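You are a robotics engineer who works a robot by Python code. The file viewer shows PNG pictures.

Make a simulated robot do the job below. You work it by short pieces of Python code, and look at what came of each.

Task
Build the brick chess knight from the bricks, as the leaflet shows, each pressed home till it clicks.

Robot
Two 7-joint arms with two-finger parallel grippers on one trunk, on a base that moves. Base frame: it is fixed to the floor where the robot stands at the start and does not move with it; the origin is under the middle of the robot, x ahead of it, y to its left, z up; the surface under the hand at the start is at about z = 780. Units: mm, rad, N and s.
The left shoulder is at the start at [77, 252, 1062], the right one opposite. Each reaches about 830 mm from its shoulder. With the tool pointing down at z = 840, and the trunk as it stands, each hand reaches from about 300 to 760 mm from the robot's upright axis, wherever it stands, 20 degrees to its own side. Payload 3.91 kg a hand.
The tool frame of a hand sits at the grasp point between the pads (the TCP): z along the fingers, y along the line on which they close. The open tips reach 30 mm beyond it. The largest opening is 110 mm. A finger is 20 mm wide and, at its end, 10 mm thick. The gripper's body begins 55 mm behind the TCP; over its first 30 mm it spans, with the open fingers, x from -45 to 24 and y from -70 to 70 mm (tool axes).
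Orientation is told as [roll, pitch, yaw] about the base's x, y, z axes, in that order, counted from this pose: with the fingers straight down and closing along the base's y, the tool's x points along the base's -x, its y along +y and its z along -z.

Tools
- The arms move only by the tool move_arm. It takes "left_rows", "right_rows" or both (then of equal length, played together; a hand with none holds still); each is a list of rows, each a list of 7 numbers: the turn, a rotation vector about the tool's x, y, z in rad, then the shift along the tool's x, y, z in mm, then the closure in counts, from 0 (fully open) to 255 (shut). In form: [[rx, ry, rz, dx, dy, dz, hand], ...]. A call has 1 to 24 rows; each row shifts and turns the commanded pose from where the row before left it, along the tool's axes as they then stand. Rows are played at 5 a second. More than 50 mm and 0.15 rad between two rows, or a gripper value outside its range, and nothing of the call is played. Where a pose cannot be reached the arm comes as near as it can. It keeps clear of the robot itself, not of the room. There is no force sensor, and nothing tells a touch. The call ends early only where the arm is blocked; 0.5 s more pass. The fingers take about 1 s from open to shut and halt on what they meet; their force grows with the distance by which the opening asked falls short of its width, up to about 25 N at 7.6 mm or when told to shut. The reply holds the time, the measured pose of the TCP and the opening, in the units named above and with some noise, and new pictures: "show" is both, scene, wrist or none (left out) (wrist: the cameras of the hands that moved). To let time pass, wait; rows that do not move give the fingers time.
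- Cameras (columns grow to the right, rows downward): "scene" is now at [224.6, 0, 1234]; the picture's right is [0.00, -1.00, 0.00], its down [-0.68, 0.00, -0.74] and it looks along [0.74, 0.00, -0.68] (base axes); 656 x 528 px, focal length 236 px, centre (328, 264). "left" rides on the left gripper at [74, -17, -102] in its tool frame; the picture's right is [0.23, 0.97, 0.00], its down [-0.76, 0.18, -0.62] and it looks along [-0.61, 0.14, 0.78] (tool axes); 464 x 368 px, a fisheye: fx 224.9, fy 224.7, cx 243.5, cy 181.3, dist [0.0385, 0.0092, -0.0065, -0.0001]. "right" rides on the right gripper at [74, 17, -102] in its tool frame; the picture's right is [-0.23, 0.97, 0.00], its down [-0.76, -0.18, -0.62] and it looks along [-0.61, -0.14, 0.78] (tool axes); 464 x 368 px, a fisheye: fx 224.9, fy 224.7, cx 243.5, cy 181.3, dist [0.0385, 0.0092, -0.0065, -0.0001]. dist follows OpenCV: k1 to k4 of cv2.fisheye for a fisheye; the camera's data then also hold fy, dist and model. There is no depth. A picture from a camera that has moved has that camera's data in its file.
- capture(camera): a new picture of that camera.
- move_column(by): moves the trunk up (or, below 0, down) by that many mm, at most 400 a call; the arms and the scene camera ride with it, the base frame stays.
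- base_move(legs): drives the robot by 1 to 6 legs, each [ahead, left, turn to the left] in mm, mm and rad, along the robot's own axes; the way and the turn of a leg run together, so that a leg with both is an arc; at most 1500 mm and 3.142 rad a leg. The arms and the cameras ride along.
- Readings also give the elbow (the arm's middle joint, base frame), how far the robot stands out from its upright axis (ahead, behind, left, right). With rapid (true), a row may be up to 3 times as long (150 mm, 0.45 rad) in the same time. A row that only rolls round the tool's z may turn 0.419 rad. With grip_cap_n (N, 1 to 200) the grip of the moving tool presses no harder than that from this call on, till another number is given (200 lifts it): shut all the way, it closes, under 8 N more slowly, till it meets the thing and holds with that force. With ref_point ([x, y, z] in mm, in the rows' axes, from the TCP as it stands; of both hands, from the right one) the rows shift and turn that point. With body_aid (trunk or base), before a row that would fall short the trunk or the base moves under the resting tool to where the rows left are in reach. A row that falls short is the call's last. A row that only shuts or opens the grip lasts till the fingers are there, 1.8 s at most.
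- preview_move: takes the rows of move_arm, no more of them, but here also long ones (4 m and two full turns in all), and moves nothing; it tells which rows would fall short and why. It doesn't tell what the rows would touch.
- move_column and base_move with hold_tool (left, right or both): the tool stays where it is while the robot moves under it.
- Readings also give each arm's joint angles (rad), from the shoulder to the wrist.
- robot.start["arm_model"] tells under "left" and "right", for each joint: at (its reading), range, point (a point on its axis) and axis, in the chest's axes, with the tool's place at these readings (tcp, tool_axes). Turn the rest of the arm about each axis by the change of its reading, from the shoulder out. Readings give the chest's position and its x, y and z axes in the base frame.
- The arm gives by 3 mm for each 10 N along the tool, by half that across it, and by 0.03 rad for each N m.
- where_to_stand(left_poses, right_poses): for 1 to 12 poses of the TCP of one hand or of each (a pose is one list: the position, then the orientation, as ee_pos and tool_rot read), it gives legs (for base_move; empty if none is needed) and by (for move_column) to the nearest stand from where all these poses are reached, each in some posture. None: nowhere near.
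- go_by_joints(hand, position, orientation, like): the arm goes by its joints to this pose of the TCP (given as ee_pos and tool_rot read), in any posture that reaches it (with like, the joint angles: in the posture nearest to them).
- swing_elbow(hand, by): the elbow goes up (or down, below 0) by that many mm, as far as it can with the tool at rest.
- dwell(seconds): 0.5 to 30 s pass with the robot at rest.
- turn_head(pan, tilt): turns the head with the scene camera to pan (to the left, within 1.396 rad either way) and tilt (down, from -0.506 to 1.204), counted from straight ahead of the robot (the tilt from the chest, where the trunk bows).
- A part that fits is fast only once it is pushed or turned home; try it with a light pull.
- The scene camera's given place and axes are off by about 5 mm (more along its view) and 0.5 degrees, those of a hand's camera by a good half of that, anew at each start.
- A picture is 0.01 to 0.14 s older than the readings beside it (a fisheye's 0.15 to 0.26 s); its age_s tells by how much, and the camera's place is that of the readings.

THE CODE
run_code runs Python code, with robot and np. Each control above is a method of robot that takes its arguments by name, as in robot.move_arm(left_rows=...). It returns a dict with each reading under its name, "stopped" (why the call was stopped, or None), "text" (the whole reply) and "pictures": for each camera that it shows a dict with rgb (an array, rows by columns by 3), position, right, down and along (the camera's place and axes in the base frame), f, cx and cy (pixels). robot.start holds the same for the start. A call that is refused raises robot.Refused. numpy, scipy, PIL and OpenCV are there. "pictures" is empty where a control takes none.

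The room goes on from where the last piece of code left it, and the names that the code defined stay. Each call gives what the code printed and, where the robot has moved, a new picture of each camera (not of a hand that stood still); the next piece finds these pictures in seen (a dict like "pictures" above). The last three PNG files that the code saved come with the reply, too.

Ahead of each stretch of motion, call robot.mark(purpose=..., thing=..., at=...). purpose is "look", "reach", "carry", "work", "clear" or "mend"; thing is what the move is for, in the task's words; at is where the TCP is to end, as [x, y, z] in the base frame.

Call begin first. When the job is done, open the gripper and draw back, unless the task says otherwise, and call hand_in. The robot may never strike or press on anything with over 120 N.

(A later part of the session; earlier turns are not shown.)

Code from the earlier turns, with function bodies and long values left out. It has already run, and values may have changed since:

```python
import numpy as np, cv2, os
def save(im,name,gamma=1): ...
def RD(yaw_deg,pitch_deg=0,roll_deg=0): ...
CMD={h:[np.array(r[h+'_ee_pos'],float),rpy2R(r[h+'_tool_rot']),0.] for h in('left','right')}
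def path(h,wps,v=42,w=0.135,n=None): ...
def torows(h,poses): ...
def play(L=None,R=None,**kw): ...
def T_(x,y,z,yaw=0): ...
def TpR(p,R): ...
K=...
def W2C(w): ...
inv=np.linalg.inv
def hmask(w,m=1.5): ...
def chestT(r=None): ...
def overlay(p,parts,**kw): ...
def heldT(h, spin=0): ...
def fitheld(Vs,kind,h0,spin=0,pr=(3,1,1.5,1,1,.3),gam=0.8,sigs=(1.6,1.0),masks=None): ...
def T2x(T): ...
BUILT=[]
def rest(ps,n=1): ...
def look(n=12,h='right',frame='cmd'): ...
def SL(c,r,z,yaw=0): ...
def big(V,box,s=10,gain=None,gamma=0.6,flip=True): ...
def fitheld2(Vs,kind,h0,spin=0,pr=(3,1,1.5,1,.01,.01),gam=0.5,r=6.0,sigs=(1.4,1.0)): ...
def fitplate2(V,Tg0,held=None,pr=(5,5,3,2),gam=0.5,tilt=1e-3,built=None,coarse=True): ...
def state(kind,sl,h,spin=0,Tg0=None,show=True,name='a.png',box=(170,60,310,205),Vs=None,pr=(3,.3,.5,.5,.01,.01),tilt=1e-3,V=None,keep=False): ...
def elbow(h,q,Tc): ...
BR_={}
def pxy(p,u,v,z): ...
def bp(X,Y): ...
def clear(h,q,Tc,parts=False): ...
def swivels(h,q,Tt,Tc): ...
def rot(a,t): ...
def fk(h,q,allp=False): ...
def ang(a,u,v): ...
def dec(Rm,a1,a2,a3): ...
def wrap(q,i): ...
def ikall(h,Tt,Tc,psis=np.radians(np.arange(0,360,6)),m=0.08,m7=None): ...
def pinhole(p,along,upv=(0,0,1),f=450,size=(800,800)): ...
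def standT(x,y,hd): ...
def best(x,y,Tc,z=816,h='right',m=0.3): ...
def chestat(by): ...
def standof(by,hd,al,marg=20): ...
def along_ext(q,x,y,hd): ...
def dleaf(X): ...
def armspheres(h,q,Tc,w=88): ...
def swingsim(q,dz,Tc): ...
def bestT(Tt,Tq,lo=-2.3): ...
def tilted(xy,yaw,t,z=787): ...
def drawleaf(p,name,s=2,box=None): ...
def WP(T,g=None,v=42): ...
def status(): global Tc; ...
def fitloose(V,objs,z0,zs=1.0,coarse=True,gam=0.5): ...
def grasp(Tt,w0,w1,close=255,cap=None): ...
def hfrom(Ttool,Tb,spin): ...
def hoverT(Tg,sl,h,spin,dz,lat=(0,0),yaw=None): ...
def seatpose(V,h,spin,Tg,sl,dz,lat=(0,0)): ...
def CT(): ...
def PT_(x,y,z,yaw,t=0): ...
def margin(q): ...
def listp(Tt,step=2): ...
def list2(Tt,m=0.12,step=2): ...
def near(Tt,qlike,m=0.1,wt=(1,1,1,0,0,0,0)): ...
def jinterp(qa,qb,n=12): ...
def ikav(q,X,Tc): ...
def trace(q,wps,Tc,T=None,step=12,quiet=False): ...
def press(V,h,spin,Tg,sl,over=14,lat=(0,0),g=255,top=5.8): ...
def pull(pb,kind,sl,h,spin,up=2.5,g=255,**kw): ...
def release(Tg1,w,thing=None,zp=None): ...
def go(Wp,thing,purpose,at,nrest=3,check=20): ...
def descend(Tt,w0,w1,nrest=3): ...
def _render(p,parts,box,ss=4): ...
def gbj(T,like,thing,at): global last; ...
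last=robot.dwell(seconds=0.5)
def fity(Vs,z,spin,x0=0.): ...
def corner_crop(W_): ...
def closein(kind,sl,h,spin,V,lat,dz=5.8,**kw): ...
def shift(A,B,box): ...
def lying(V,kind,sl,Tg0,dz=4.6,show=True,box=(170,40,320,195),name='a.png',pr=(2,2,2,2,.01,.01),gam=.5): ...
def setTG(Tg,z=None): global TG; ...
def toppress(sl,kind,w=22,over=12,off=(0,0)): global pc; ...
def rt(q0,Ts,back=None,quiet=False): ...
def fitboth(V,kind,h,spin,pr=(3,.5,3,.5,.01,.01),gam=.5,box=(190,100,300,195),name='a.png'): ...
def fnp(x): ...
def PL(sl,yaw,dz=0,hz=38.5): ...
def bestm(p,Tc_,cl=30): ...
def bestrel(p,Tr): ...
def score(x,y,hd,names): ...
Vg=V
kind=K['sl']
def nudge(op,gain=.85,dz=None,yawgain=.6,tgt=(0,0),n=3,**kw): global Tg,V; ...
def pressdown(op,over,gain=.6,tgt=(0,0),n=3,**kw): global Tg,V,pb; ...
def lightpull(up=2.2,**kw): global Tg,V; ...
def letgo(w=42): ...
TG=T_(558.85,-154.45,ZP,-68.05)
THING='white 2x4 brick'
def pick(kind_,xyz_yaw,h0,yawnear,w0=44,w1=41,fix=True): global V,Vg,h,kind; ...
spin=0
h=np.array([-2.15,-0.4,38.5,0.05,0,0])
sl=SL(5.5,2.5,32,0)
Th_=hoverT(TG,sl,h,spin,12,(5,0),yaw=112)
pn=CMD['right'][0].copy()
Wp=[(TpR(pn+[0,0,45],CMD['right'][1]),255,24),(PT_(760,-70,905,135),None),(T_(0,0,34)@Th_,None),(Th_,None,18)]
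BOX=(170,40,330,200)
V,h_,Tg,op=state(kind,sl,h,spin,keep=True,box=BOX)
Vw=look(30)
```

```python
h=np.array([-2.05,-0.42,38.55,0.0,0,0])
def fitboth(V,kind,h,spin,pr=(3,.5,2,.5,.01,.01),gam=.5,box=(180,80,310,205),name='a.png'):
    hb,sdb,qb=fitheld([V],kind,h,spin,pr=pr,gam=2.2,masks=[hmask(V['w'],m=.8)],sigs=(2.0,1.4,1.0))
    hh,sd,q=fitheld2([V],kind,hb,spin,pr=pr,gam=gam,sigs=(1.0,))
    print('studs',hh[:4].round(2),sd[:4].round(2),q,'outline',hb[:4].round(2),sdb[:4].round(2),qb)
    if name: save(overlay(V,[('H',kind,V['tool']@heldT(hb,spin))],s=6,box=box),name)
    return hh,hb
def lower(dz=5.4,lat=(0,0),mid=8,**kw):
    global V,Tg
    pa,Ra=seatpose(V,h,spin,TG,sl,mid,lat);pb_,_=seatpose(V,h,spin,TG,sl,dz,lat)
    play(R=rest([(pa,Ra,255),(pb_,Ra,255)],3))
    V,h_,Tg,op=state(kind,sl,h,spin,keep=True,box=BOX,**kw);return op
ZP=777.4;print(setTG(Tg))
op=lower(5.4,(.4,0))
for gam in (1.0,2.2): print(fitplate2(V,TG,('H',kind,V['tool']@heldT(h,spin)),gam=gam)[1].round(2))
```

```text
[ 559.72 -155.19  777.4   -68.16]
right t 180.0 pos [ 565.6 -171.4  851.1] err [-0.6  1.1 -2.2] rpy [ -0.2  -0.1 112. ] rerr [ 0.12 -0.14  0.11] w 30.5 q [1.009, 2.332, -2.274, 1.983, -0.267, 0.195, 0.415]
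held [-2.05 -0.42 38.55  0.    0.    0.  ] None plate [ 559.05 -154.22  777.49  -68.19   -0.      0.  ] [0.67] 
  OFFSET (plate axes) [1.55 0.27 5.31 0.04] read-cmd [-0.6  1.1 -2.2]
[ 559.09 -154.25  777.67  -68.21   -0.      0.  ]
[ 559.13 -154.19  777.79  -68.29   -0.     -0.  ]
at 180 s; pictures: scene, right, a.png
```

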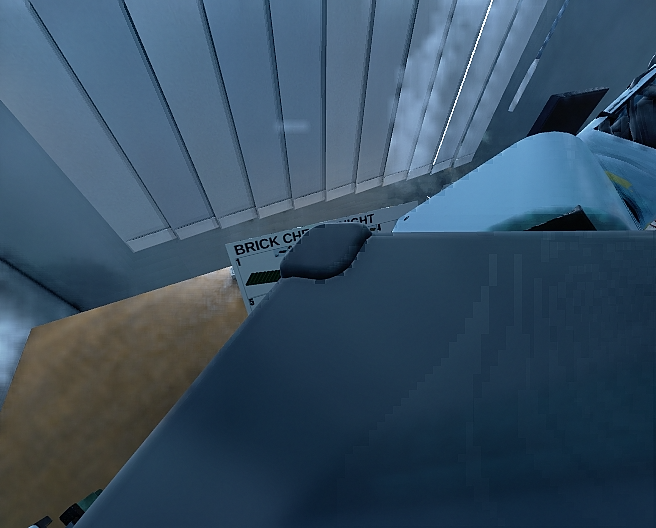

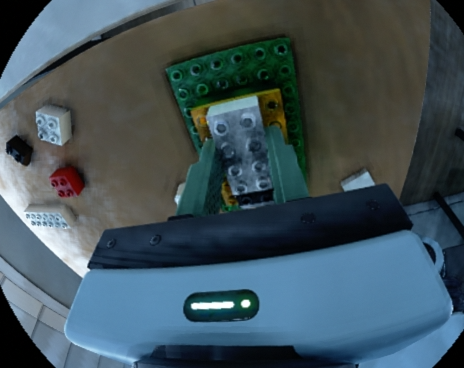

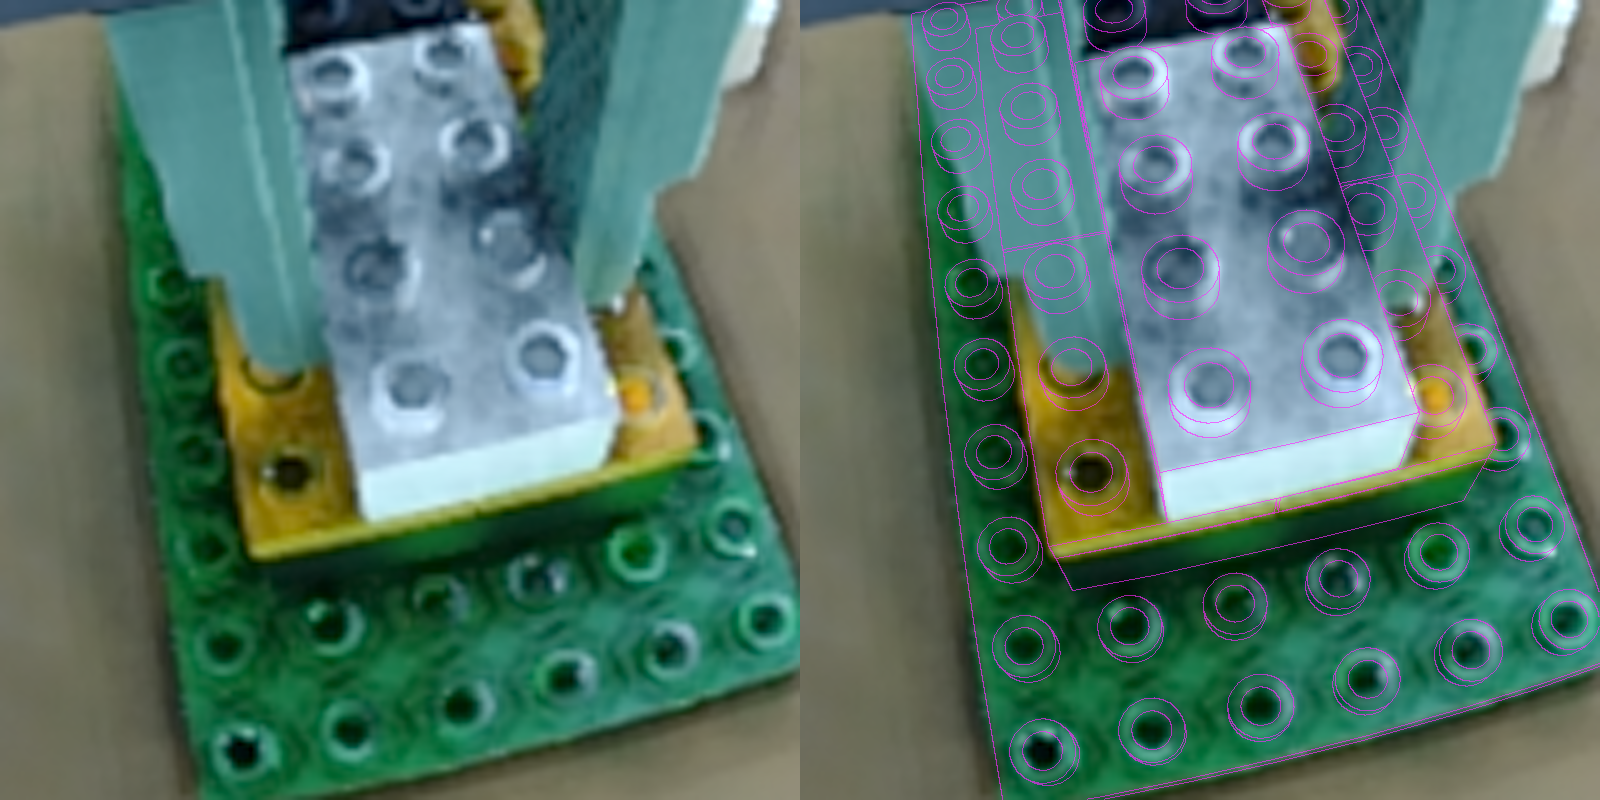

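```python
for W_ in (Vw,V):
    x,ims=fitloose(W_,[(K['b22'],[755,-155,-11]),(K['b22'],[765,-78,20]),(K['b26'],BR_['w26'][1])],777.4,zs=.01)
save(np.hstack([cv2.resize(i,(500,500)) for i in ims]),'a.png')
hh,hb=fitboth(V,kind,h,spin,name='b.png')
hh,hb=fitboth(V,kind,h,spin,pr=(3,.5,.01,.5,.01,.01),name=None)
```

```text
outline [[757.1, -156.9, -12.0], [766.8, -80.6, 13.8], [842.4, -1.2, 13.4]] | studs z 777.40(0.01) [[756.35, -157.1, -12.97], [766.7, -80.6, 13.97], [838.64, -4.46, 12.84]] [0.89, 0.9, 0.85]
outline [[755.8, -156.7, -11.8], [766.5, -79.6, 16.6], [843.0, 7.5, 14.0]] | studs z 777.40(0.01) [[755.47, -156.67, -12.42], [766.06, -80.05, 14.03], [843.0, 7.72, 14.61]] [0.83, 0.89, 0.93]
studs [-1.27 -0.34 37.04  0.01] [0.28 0.1  0.44 0.2 ] [0.6] outline [-2.03 -0.45 38.28 -0.06] [0.1  0.07 0.21 0.12] [0.8]
studs [-2.21 -0.56 38.55 -0.01] [0.1  0.08 0.01 0.21] [0.58] outline [-2.13 -0.5  38.55 -0.07] [0.04 0.06 0.01 0.13] [0.8]
at 180 s; pictures: a.png, b.png
```

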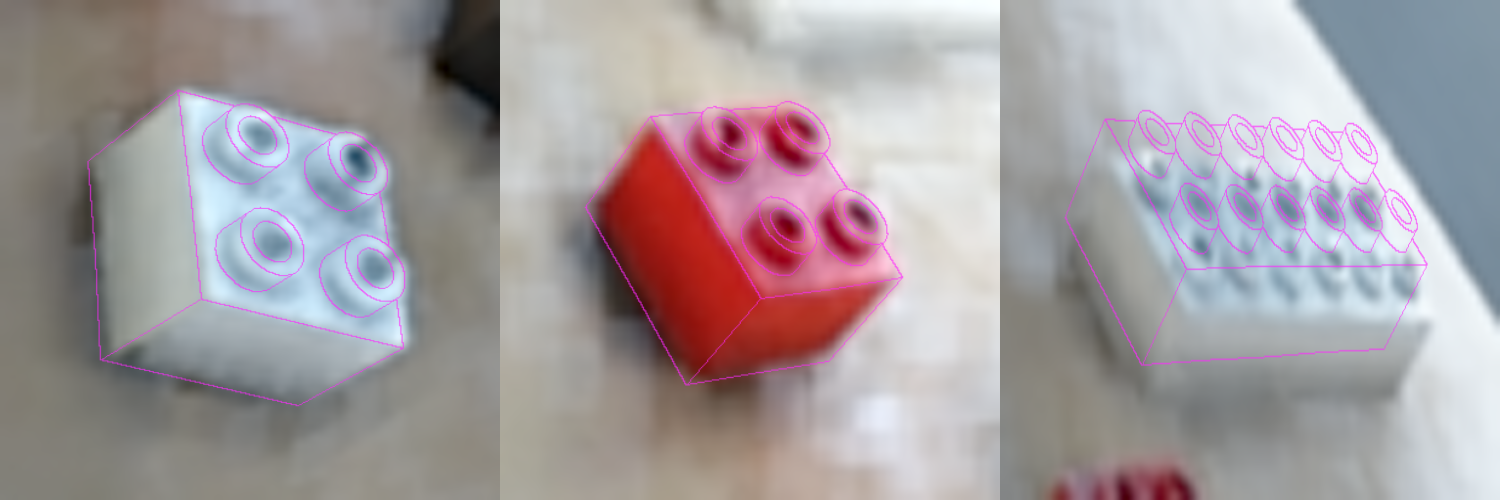

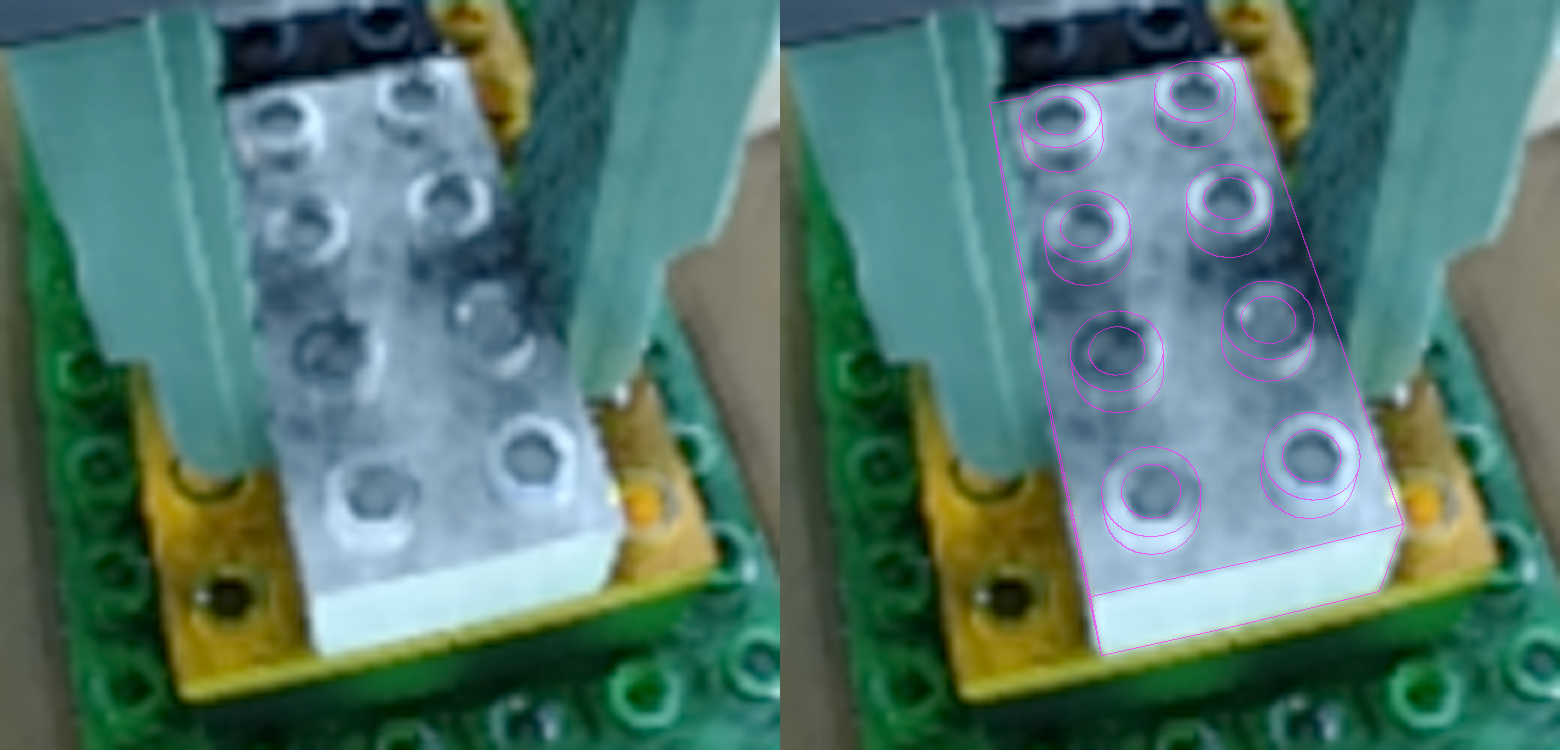

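```python
h=np.array([-2.1,-0.45,38.5,0.0,0,0])
op[0]-=.05
op=nudge(op,gain=.9,dz=5.0)
```

```text
right t 180.9 pos [ 565.2 -170.8  851.7] err [-0.3  0.5 -1.3] rpy [ -0.2  -0.1 112. ] rerr [ 0.12 -0.14  0.14] w 30.5 q [1.009, 2.328, -2.274, 1.984, -0.265, 0.192, 0.417]
held [-2.1  -0.45 38.5   0.    0.    0.  ] None plate [ 558.19 -154.08  778.32  -68.25   -0.      0.  ] [0.74] 
  OFFSET (plate axes) [0.59 0.82 4.21 0.07] read-cmd [-0.3  0.5 -1.3]
at 181 s; pictures: scene, a.png
```

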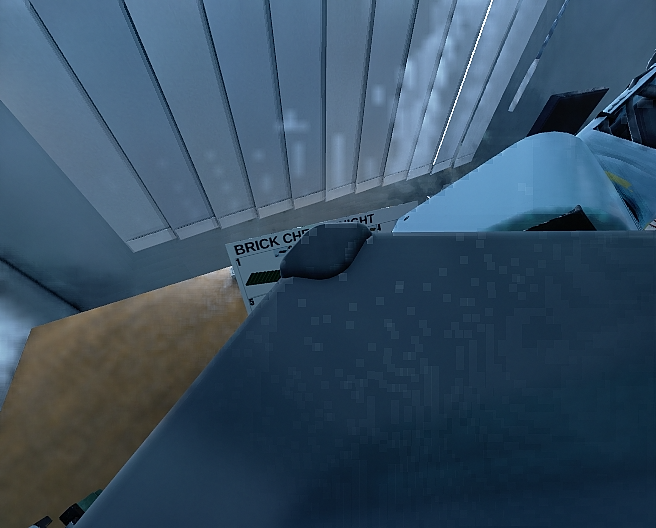

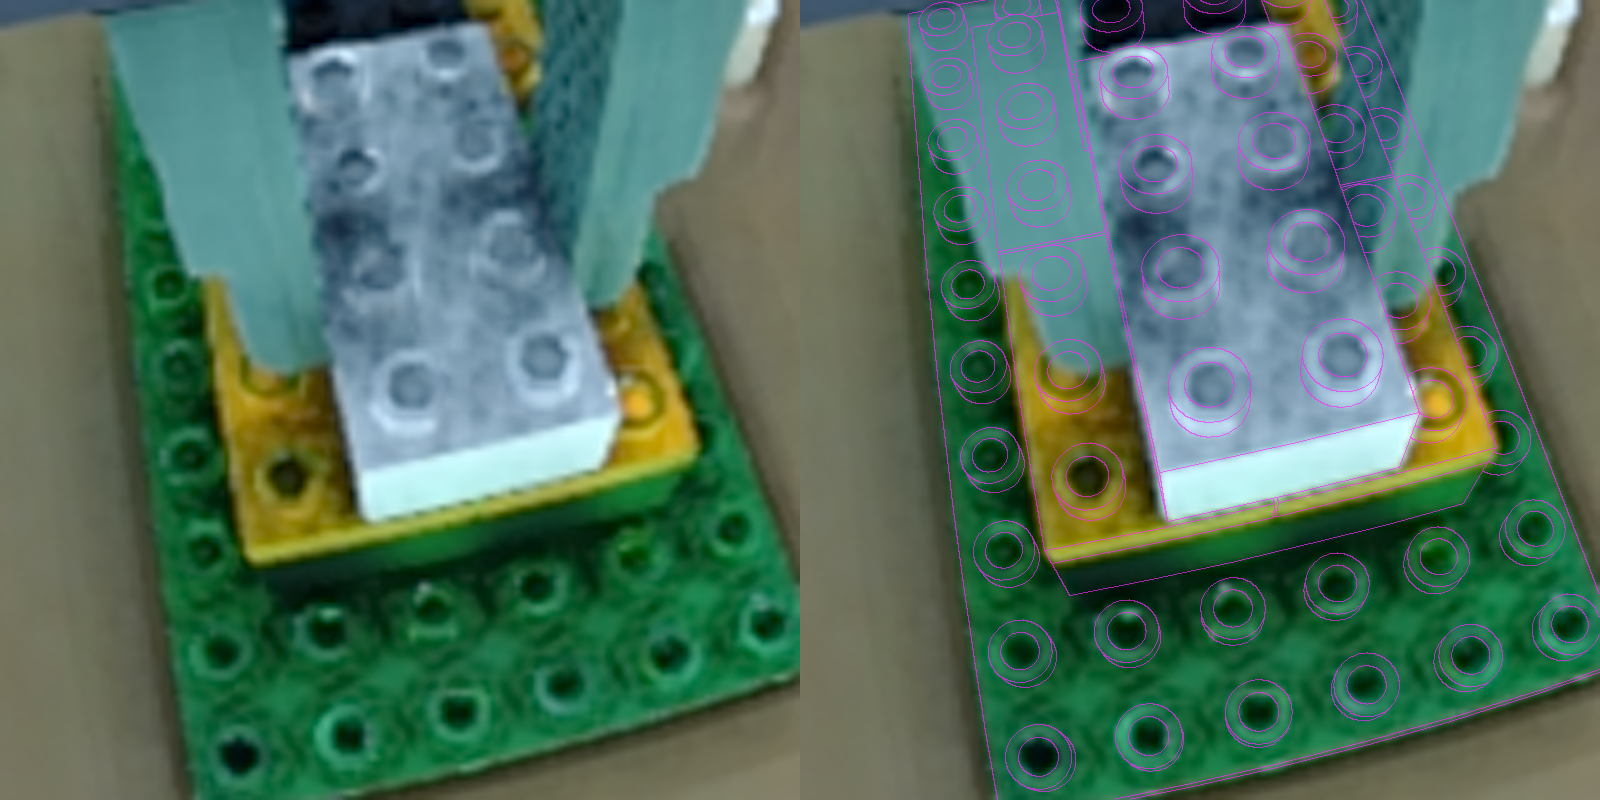

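```python
op=nudge(op,gain=.9,dz=4.7)
```

```text
right t 181.8 pos [ 564.9 -170.4  852.7] err [ 0.3  0.7 -0.8] rpy [ -0.2  -0.1 112. ] rerr [ 0.12 -0.14  0.18] w 30.5 q [1.007, 2.332, -2.274, 1.988, -0.267, 0.192, 0.415]
held [-2.1  -0.45 38.5   0.    0.    0.  ] None plate [ 558.41 -153.94  777.64  -68.33    0.     -0.  ] [0.7] 
  OFFSET (plate axes) [ 0.11 -0.16  5.38  0.11] read-cmd [ 0.3  0.7 -0.8]
at 182 s; pictures: scene, a.png
```

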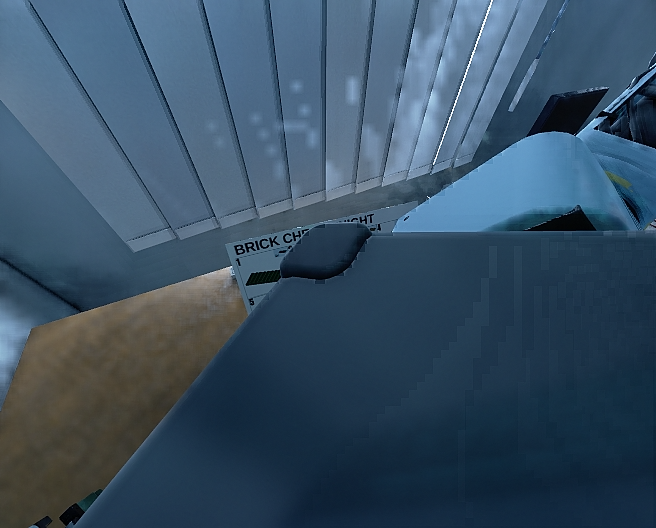

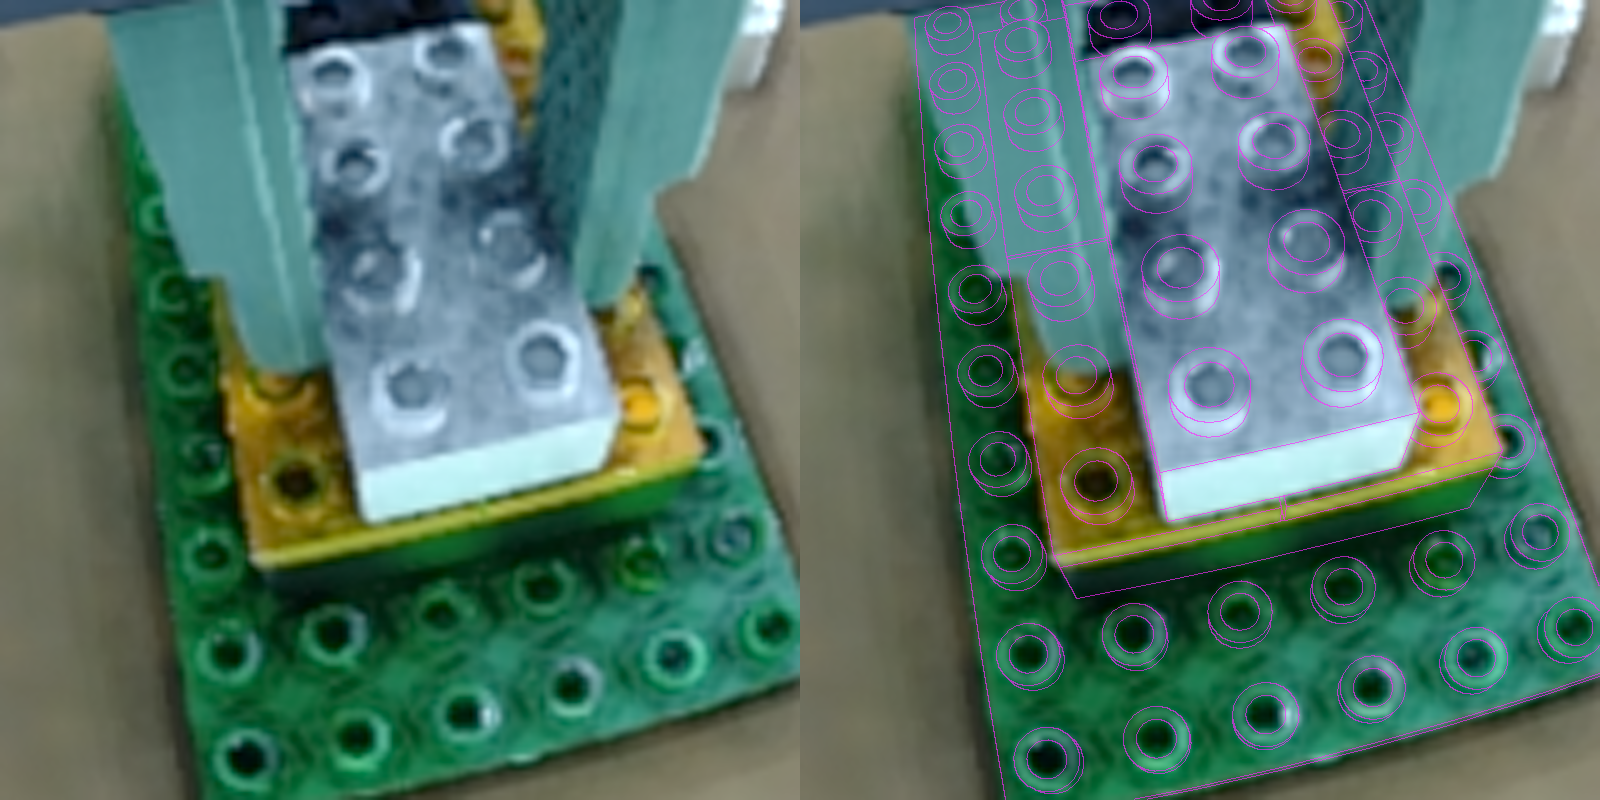

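```python
ZP=777.7;Vs=V
op=pressdown(op,13)
print(shift(Vs,V,(212,100,268,165)))
if abs(op[2])<1.0: op=lightpull(name='b.png')
```

```text
right t 183.9 pos [ 565.2 -170.8  847.5] err [ 0.6  0.2 12.4] rpy [ -0.1   0.4 111.8] rerr [-0.33 -0.26  0.01] w 30.7 q [1.019, 2.311, -2.288, 1.976, -0.26, 0.176, 0.417]
held [-2.1  -0.45 38.5   0.    0.    0.  ] None plate [ 558.07 -154.03  765.18  -68.17   -0.      0.  ] [0.72] 
  OFFSET (plate axes) [ 0.09  0.25 -0.54 -0.05] read-cmd [ 0.6  0.2 12.4]
studs [-0.39 -0.12 35.67  0.1 ] [0.24 0.09 0.38 0.17] [0.63] outline [-2.1  -0.53 38.25  0.2 ] [0.09 0.07 0.21 0.12] [0.86]
w 30.7
(array([0.01, 0.01]), 0.88)
held [-2.1  -0.45 38.5   0.    0.    0.  ] None plate [ 558.08 -154.07  780.47  -68.18   -0.      0.  ] [0.72] 
  OFFSET (plate axes) [ 0.05  0.26 -0.63 -0.04] read-cmd [ 0.1 -0.8 -0.1]
build lifted by 2.8
at 185 s; pictures: scene, right, a.png, b.png
```

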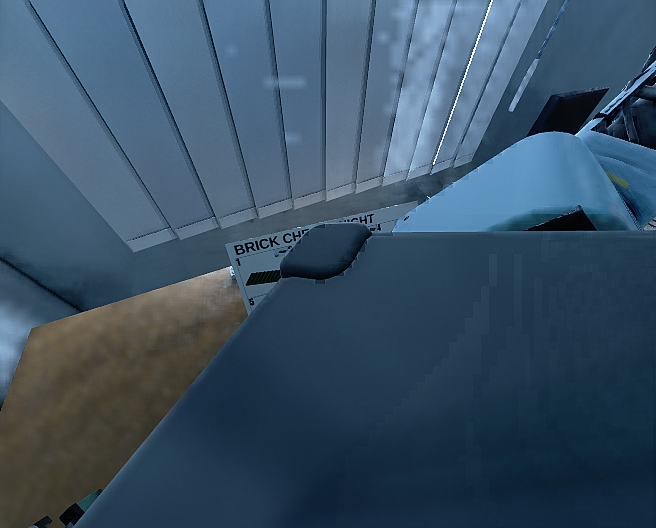

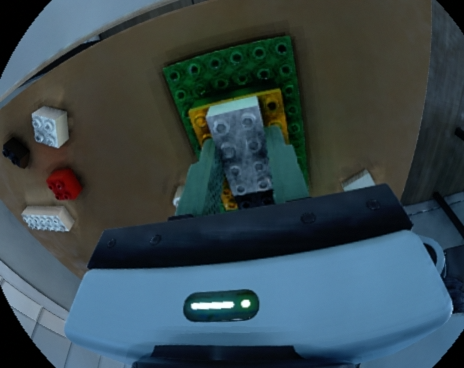

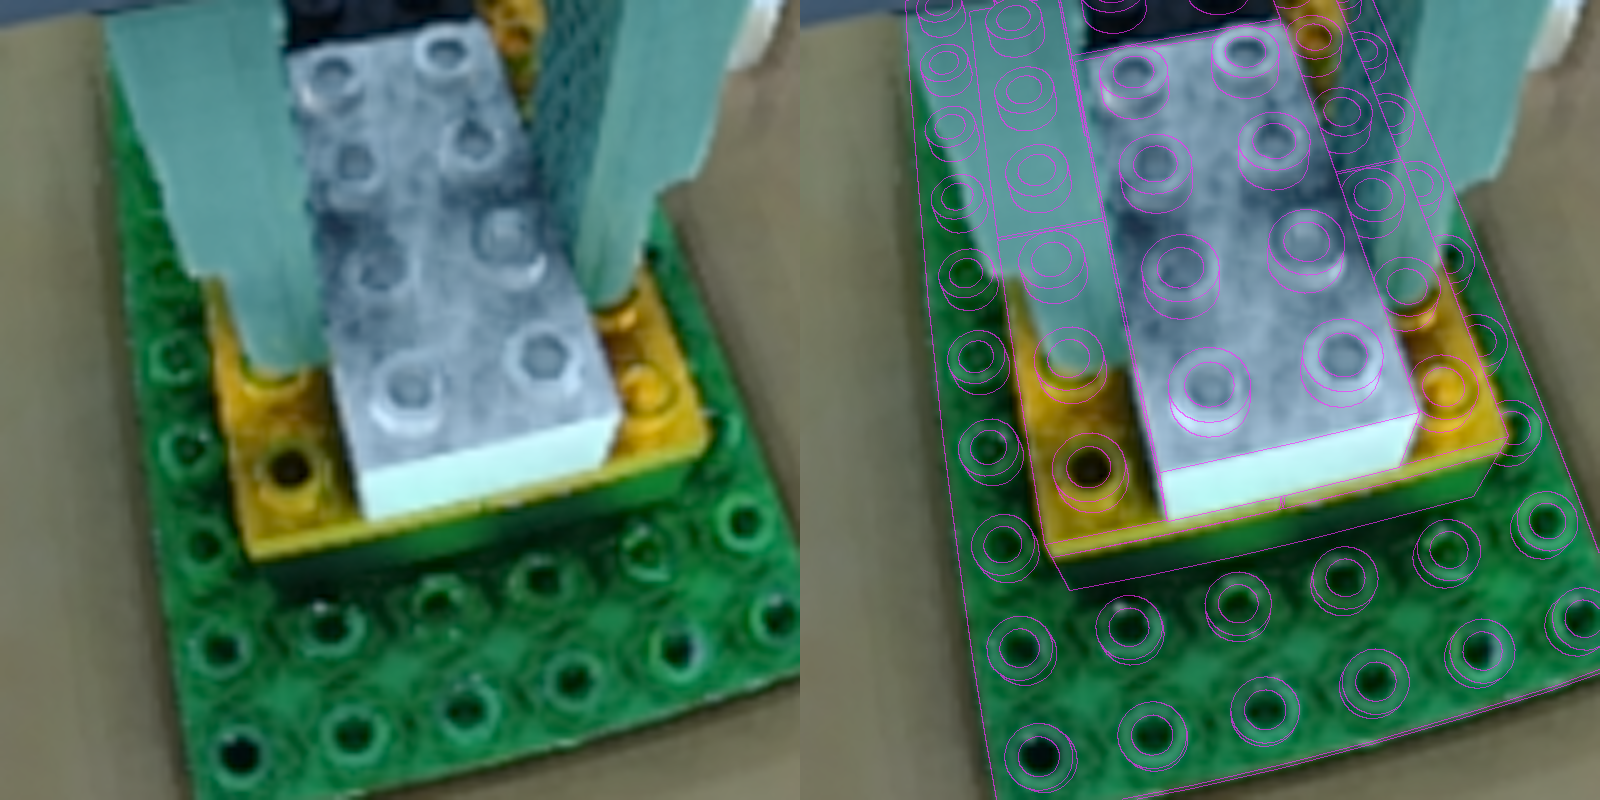

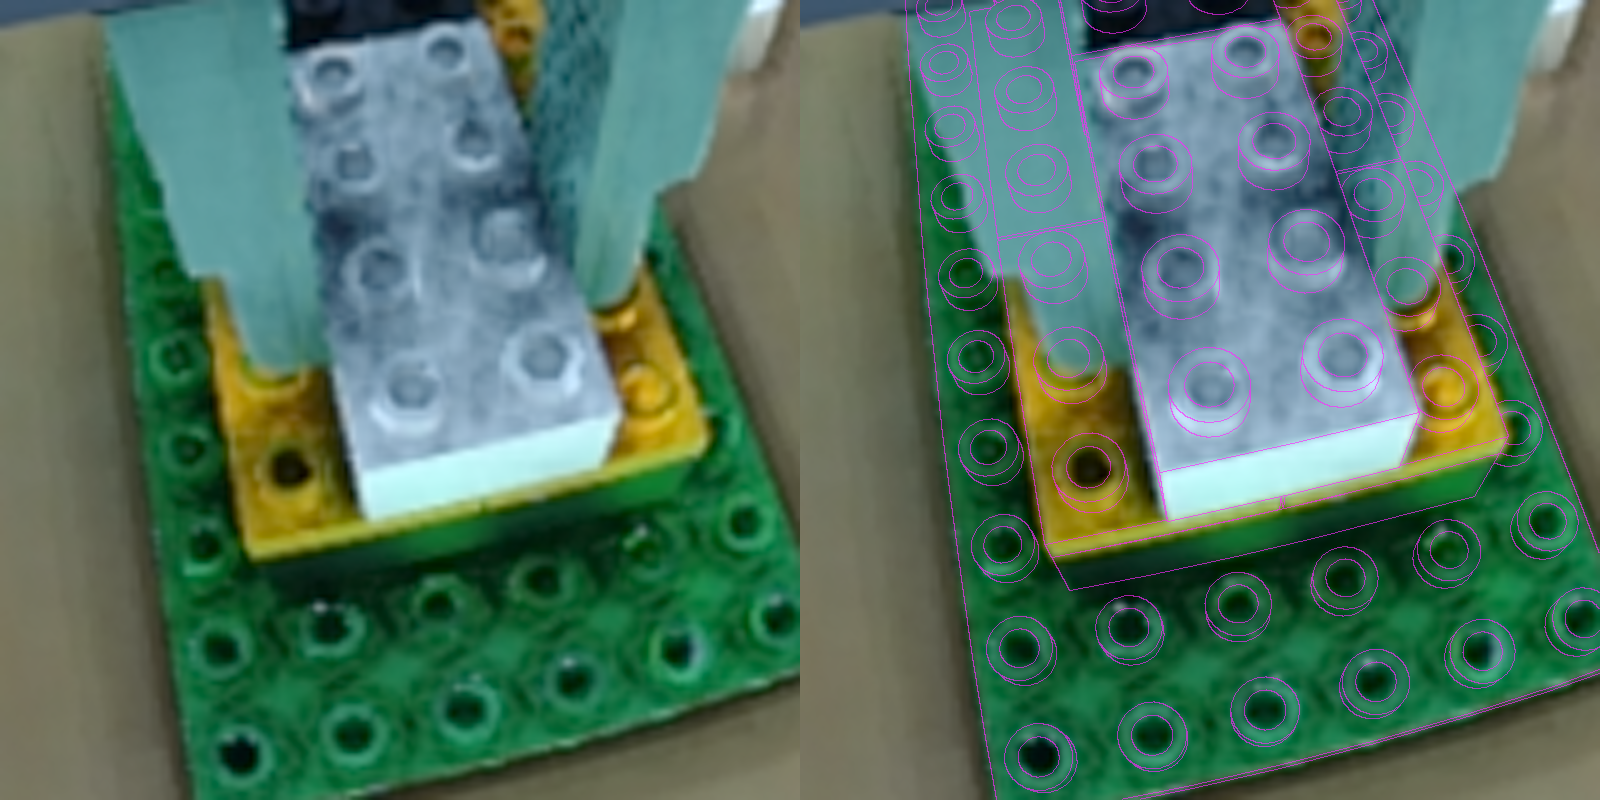

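```python
BUILT.append(('w24',kind,sl.copy()));TG=T_(558.1,-154.05,ZP,-68.2)
Tc=chestT();q0=last['right_joint angles']
s3=SL(4,2.5,51.2)
def route(yw,y0,y1,P,fr=(.15,.35,.62),z=900,t=0):
    mids=[(760,-70),(840,80),(820,270)]
    out=[PT_(*m,z,y0+(yw-y0)*f) for m,f in zip(mids,fr)]+[PT_(*P,868,yw),PT_(*P,816,yw)]
    back=[PT_(*P,868,yw)]+[PT_(*m,z+10,y1+(yw-y1)*f) for m,f in list(zip(mids,fr))[::-1]]
    return out,back
for yw in (287.4,):
  for fr in ((.15,.35,.62),(.1,.2,.4),(.25,.55,.85)):
    out,back=route(yw,112,112,(732,529),fr);print(yw,fr)
    rt(q0,[PT_(566,-171,885,112)]+out,back+[PL(s3,112,45),PL(s3,112)],quiet=fr!=(.15,.35,.62))
```

```text
287.4 (0.15, 0.35, 0.62)
  to [ 566. -171.  885.] arm 189 hand 138 j2 0.16 err 0.000 dq 0.04 [ 0.93  2.41 -2.2   2.02 -0.26  0.25  0.42] E [ 496.  -92. 1365.]
  to [760. -70. 900.] arm 87 hand 84 j2 0.17 err 0.000 dq 0.04 [ 0.53  2.2  -1.52  1.73 -0.37  0.5   0.52] E [ 594.  -24. 1346.]
  to [840.  80. 900.] arm 64 hand 67 j2 0.37 err 0.000 dq 0.05 [ 0.21  2.1  -0.9   1.6  -0.68  0.66  0.47] E [ 640.   26. 1319.]
  to [820. 270. 900.] arm 74 hand 100 j2 0.42 err 0.000 dq 0.05 [-0.22  2.15 -0.18  1.65 -0.97  0.76  0.24] E [ 670.  103. 1302.]
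  to [732. 529. 868.] arm 64 hand 89 j2 0.12 err 0.000 dq 0.08 [-0.96  2.45  0.79  1.33 -1.2   1.01 -0.42] E [ 674.  268. 1213.]
  to [732. 529. 816.] arm 43 hand 104 j2 0.04 err 0.000 dq 0.03 [-1.04  2.52  0.7   1.24 -1.13  0.88 -0.46] E [ 666.  291. 1191.]
  to [732. 529. 868.] arm 48 hand 106 j2 0.06 err 0.000 dq 0.03 [-0.96  2.45  0.79  1.33 -1.2   1.01 -0.42] E [ 674.  268. 1213.]
  to [820. 270. 910.] arm 56 hand 90 j2 0.15 err 0.000 dq 0.05 [-0.35  1.68  0.44  1.66 -1.51  1.26  0.43] E [ 670.   17. 1194.]
  to [840.  80. 910.] arm -13 hand 99 j6 0.28 err 0.000 dq 0.07 [-0.33  1.08  0.94  1.61 -1.93  1.73  0.76] E [ 579.  -81. 1063.]
  to [760. -70. 910.] arm 1 hand 68 j6 0.22 err 0.000 dq 0.04 [-0.62  0.72  1.33  1.74 -1.96  1.78  1.06] E [ 465. -143. 1048.]
  to [ 555. -147.  912.] arm 90 hand 74 j6 0.22 err 0.000 dq 0.04 [-0.78  0.09  1.53  2.14 -1.9   1.78  1.25] E [ 251. -139. 1049.]
  to [ 555. -147.  867.] arm 172 hand 116 j6 0.25 err 0.000 dq 0.04 [-0.73  0.07  1.43  2.1  -2.01  1.7   1.21] E [ 248. -128. 1029.]
  => out [42.78  0.04  0.    0.08  0.22] back [-12.99   0.06   0.     0.07   0.91] [-0.73  0.07  1.43  2.1  -2.01  1.7   1.21]
287.4 (0.1, 0.2, 0.4)
  => out [42.78  0.04  0.    0.07  0.22] back [-19.26   0.06   0.     0.09   0.91] [-0.73  0.07  1.43  2.1  -2.01  1.7   1.22]
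287.4 (0.25, 0.55, 0.85)
  => out [42.78  0.04  0.    0.11  0.22] back [-8.73  0.06  0.    0.06  0.91] [-0.73  0.07  1.43  2.1  -2.01  1.71  1.21]
at 185 s; pictures: none, as the robot has not moved
```

```python
out,back=route(287.4,112,112,(732,529))
Ts=[PT_(566,-171,885,112)]+out
def longprev(Ts):
    o=robot.preview_move(right_rows=torows('right',path('right',[WP(T,None,90) for T in Ts],w=.3)));print(o['text'])
longprev(Ts)
for z in (868,816):
    qs=ikall('right',PT_(732,529,z,287.4),Tc,psis=np.radians(np.arange(0,360,4)),m=0.0)
    for q in qs:
        if q[1]>1.5: print(z,q.round(2),'margin %.2f j%d'%margin(q),'clear %.0f'%clear('right',q,Tc,True)[0])
qa=np.array([-0.96,2.45,0.79,1.33,-1.2,1.01,-0.42])
for T,ql in ((PT_(760,-70,915,138),[0.1,2.25,-1.4]),(PL(s3,112,45),[0.7,2.35,-2.1])):
    qb=near(T,np.r_[ql,0,0,0,0]);print(qb.round(2));jinterp(qa,qb)
```

```text
every row is in reach
868 [-0.85  2.55  0.55  1.33 -0.98  0.88 -0.5 ] margin 0.01 j2 clear 67
868 [-0.88  2.52  0.62  1.33 -1.06  0.92 -0.47] margin 0.05 j2 clear 66
868 [-0.91  2.48  0.69  1.33 -1.12  0.96 -0.44] margin 0.08 j2 clear 65
868 [-0.95  2.45  0.77  1.33 -1.19  1.   -0.42] margin 0.11 j2 clear 64
868 [-0.99  2.43  0.85  1.33 -1.25  1.04 -0.4 ] margin 0.14 j2 clear 62
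868 [-1.03  2.4   0.94  1.33 -1.31  1.08 -0.39] margin 0.12 j1 clear 60
868 [-1.08  2.38  1.03  1.33 -1.37  1.13 -0.38] margin 0.07 j1 clear 57
868 [-1.13  2.36  1.12  1.33 -1.43  1.17 -0.37] margin 0.02 j1 clear 54
816 [-1.02  2.54  0.66  1.24 -1.09  0.86 -0.47] margin 0.03 j2 clear 43
816 [-1.05  2.51  0.74  1.24 -1.16  0.9  -0.45] margin 0.06 j2 clear 42
816 [-1.09  2.48  0.82  1.24 -1.23  0.94 -0.43] margin 0.06 j1 clear 41
816 [-1.13  2.45  0.9   1.24 -1.3   0.98 -0.42] margin 0.03 j1 clear 39
[ 0.08  2.27 -1.42  1.74  0.4   0.53 -0.09]
[[728 743 758 774 788 800 809 814 815 811 801 784 760]
 [529 488 444 397 349 300 249 197 144  91  37 -17 -70]
 [866 862 861 863 867 873 880 887 895 902 907 912 915]
 [  0  14  28  41  52  60  66  68  66  59  46  27   0]
 [ 62  69  77  81  92  96  99  96  91  83  71  72  88]
 [  0   4   7   9  10  11  11  10   9   7   5   2   0]]
[ 0.68  2.41 -2.13  2.14  0.41  0.25 -0.18]
[[ 728  745  766  787  804  813  813  802  778  740  690  628  555]
 [ 529  484  431  371  306  238  168   98   31  -30  -83 -123 -147]
 [ 866  870  878  890  905  922  937  949  955  954  946  932  912]
 [   0   28   62   97  131  159  179  187  181  159  122   68    0]
 [  62   72   84   96  103   95   80   58   29   14   46   88  127]
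 [   0    3    6    8    8    8    7    5    3    2    2    2    0]]
at 185 s; pictures: scene
```

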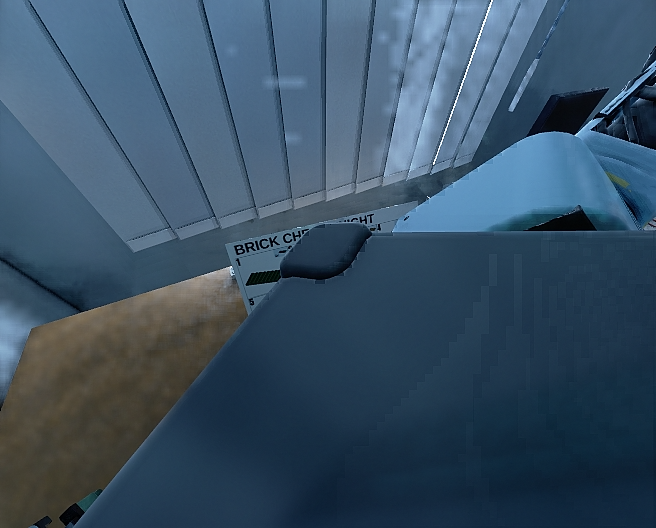

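```python
pn,Rn=letgo()
THING='white 2x3 brick'
ok=go([(TpR(pn+[0,0,35],Rn),W2C(44),20),(out[0],W2C(48)),(out[1],None),(out[2],None),(PT_(732,529,866,287.4),None)],THING,'reach',[732,529,816])
V=look(20);d=V['read'][:3,3]-V['cmd'][:3,3]
x,ims=fitloose(V,[(K['b23'],BR_['w23b'][1])],777.1-d[2],zs=1.2)
save(ims[0],'a.png');save(big(V,(0,0,464,368),s=2),'b.png')
```

```text
sim worst clear 63 margin 0.12 err 0.000 dq 0.08 q6min 0.21 [-0.96  2.45  0.78  1.32 -1.2   1.   -0.42]
right t 192.6 pos [727.7 529.7 865.4] err [-4.3  0.7 -0.6] rpy [ -0.1  -0.2 -72.5] rerr [-0.24 -0.01  0.12] w 46.3 q [-0.906, 2.508, 0.649, 1.332, -1.093, 0.929, -0.445]
clear arm 63 hand 105 chest [142.1, 270.0, 1184.6] Lelbow along 628 fk-read [ 0.6 -0.9 -0.7]
outline [[737.4, 527.3, -72.4]] | studs z 778.01(0.62) [[737.52, 527.44, -72.66]] [0.79]
at 193 s; pictures: scene, right, a.png, b.png
```

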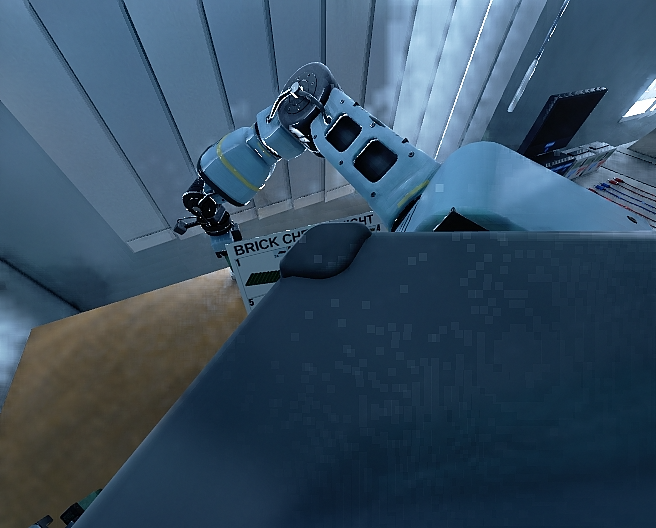

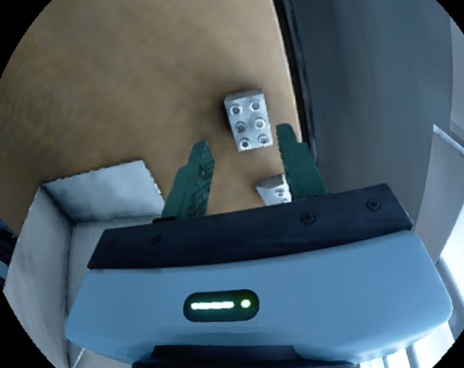

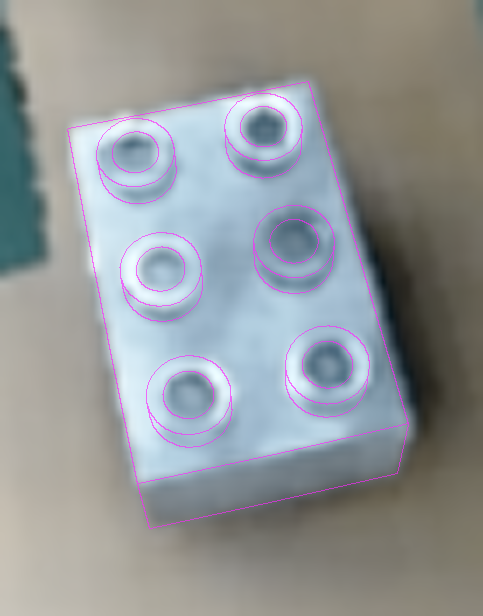

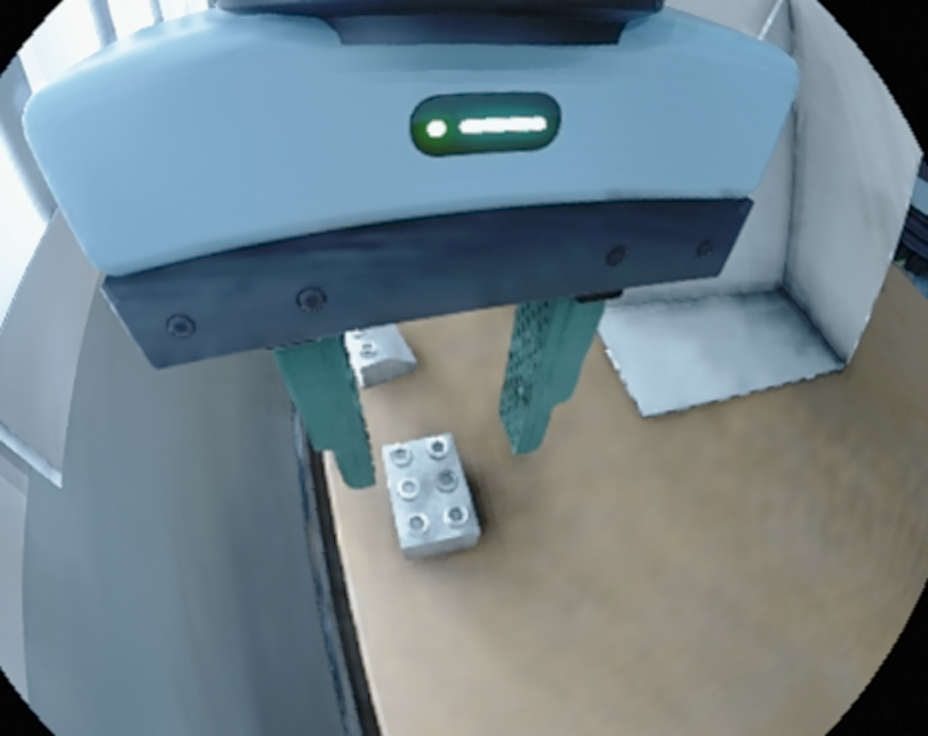

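```python
kind=K['b23'];spin=0;h=np.array([0,-.35,38.5,0,0,0])
Tb=T_(736,528,777.8,287.45);Tt=Tb@inv(heldT(h,spin))
o=robot.preview_move(right_rows=torows('right',path('right',[WP(Tt,None,15)])));print(o['text'])
robot.mark(purpose='reach',thing=THING,at=[float(v) for v in Tt[:3,3]])
descend(Tt,48,46)
V=look(20);status()
x,ims=fitloose(V,[(kind,T2x(Tb)[[0,1,3]])],777.8,zs=2)
hn=hfrom(V['tool'],T_(x[1],x[2],x[0],x[3]),spin);print('h now',hn.round(2))
hh,hb=fitboth(V,kind,hn,spin,pr=(3,3,3,3,.01,.01))
```

```text
every row is in reach
right t 194.0 pos [734.  527.3 817. ] err [-2.3 -0.8  0.7] rpy [ -0.1  -0.1 -72.5] rerr [-0.13  0.02  0.01] w 46.3 q [-1.026, 2.541, 0.653, 1.236, -1.08, 0.86, -0.485]
clear arm 44 hand 105 chest [142.1, 269.9, 1184.6] Lelbow along 628 fk-read [-0.2  1.7 -0.4]
outline [[736.1, 527.7, -72.0]] | studs z 778.09(0.49) [[736.26, 528.04, -72.54]] [0.72]
h now [-0.04 -0.09 38.21  0.01  0.    0.  ]
studs [-0.27 -0.14 38.57  0.09] [0.29 0.1  0.48 0.25] [0.72] outline [-0.12 -0.08 38.29  0.17] [0.15 0.05 0.25 0.14] [0.76]
at 194 s; pictures: scene, right, a.png
```

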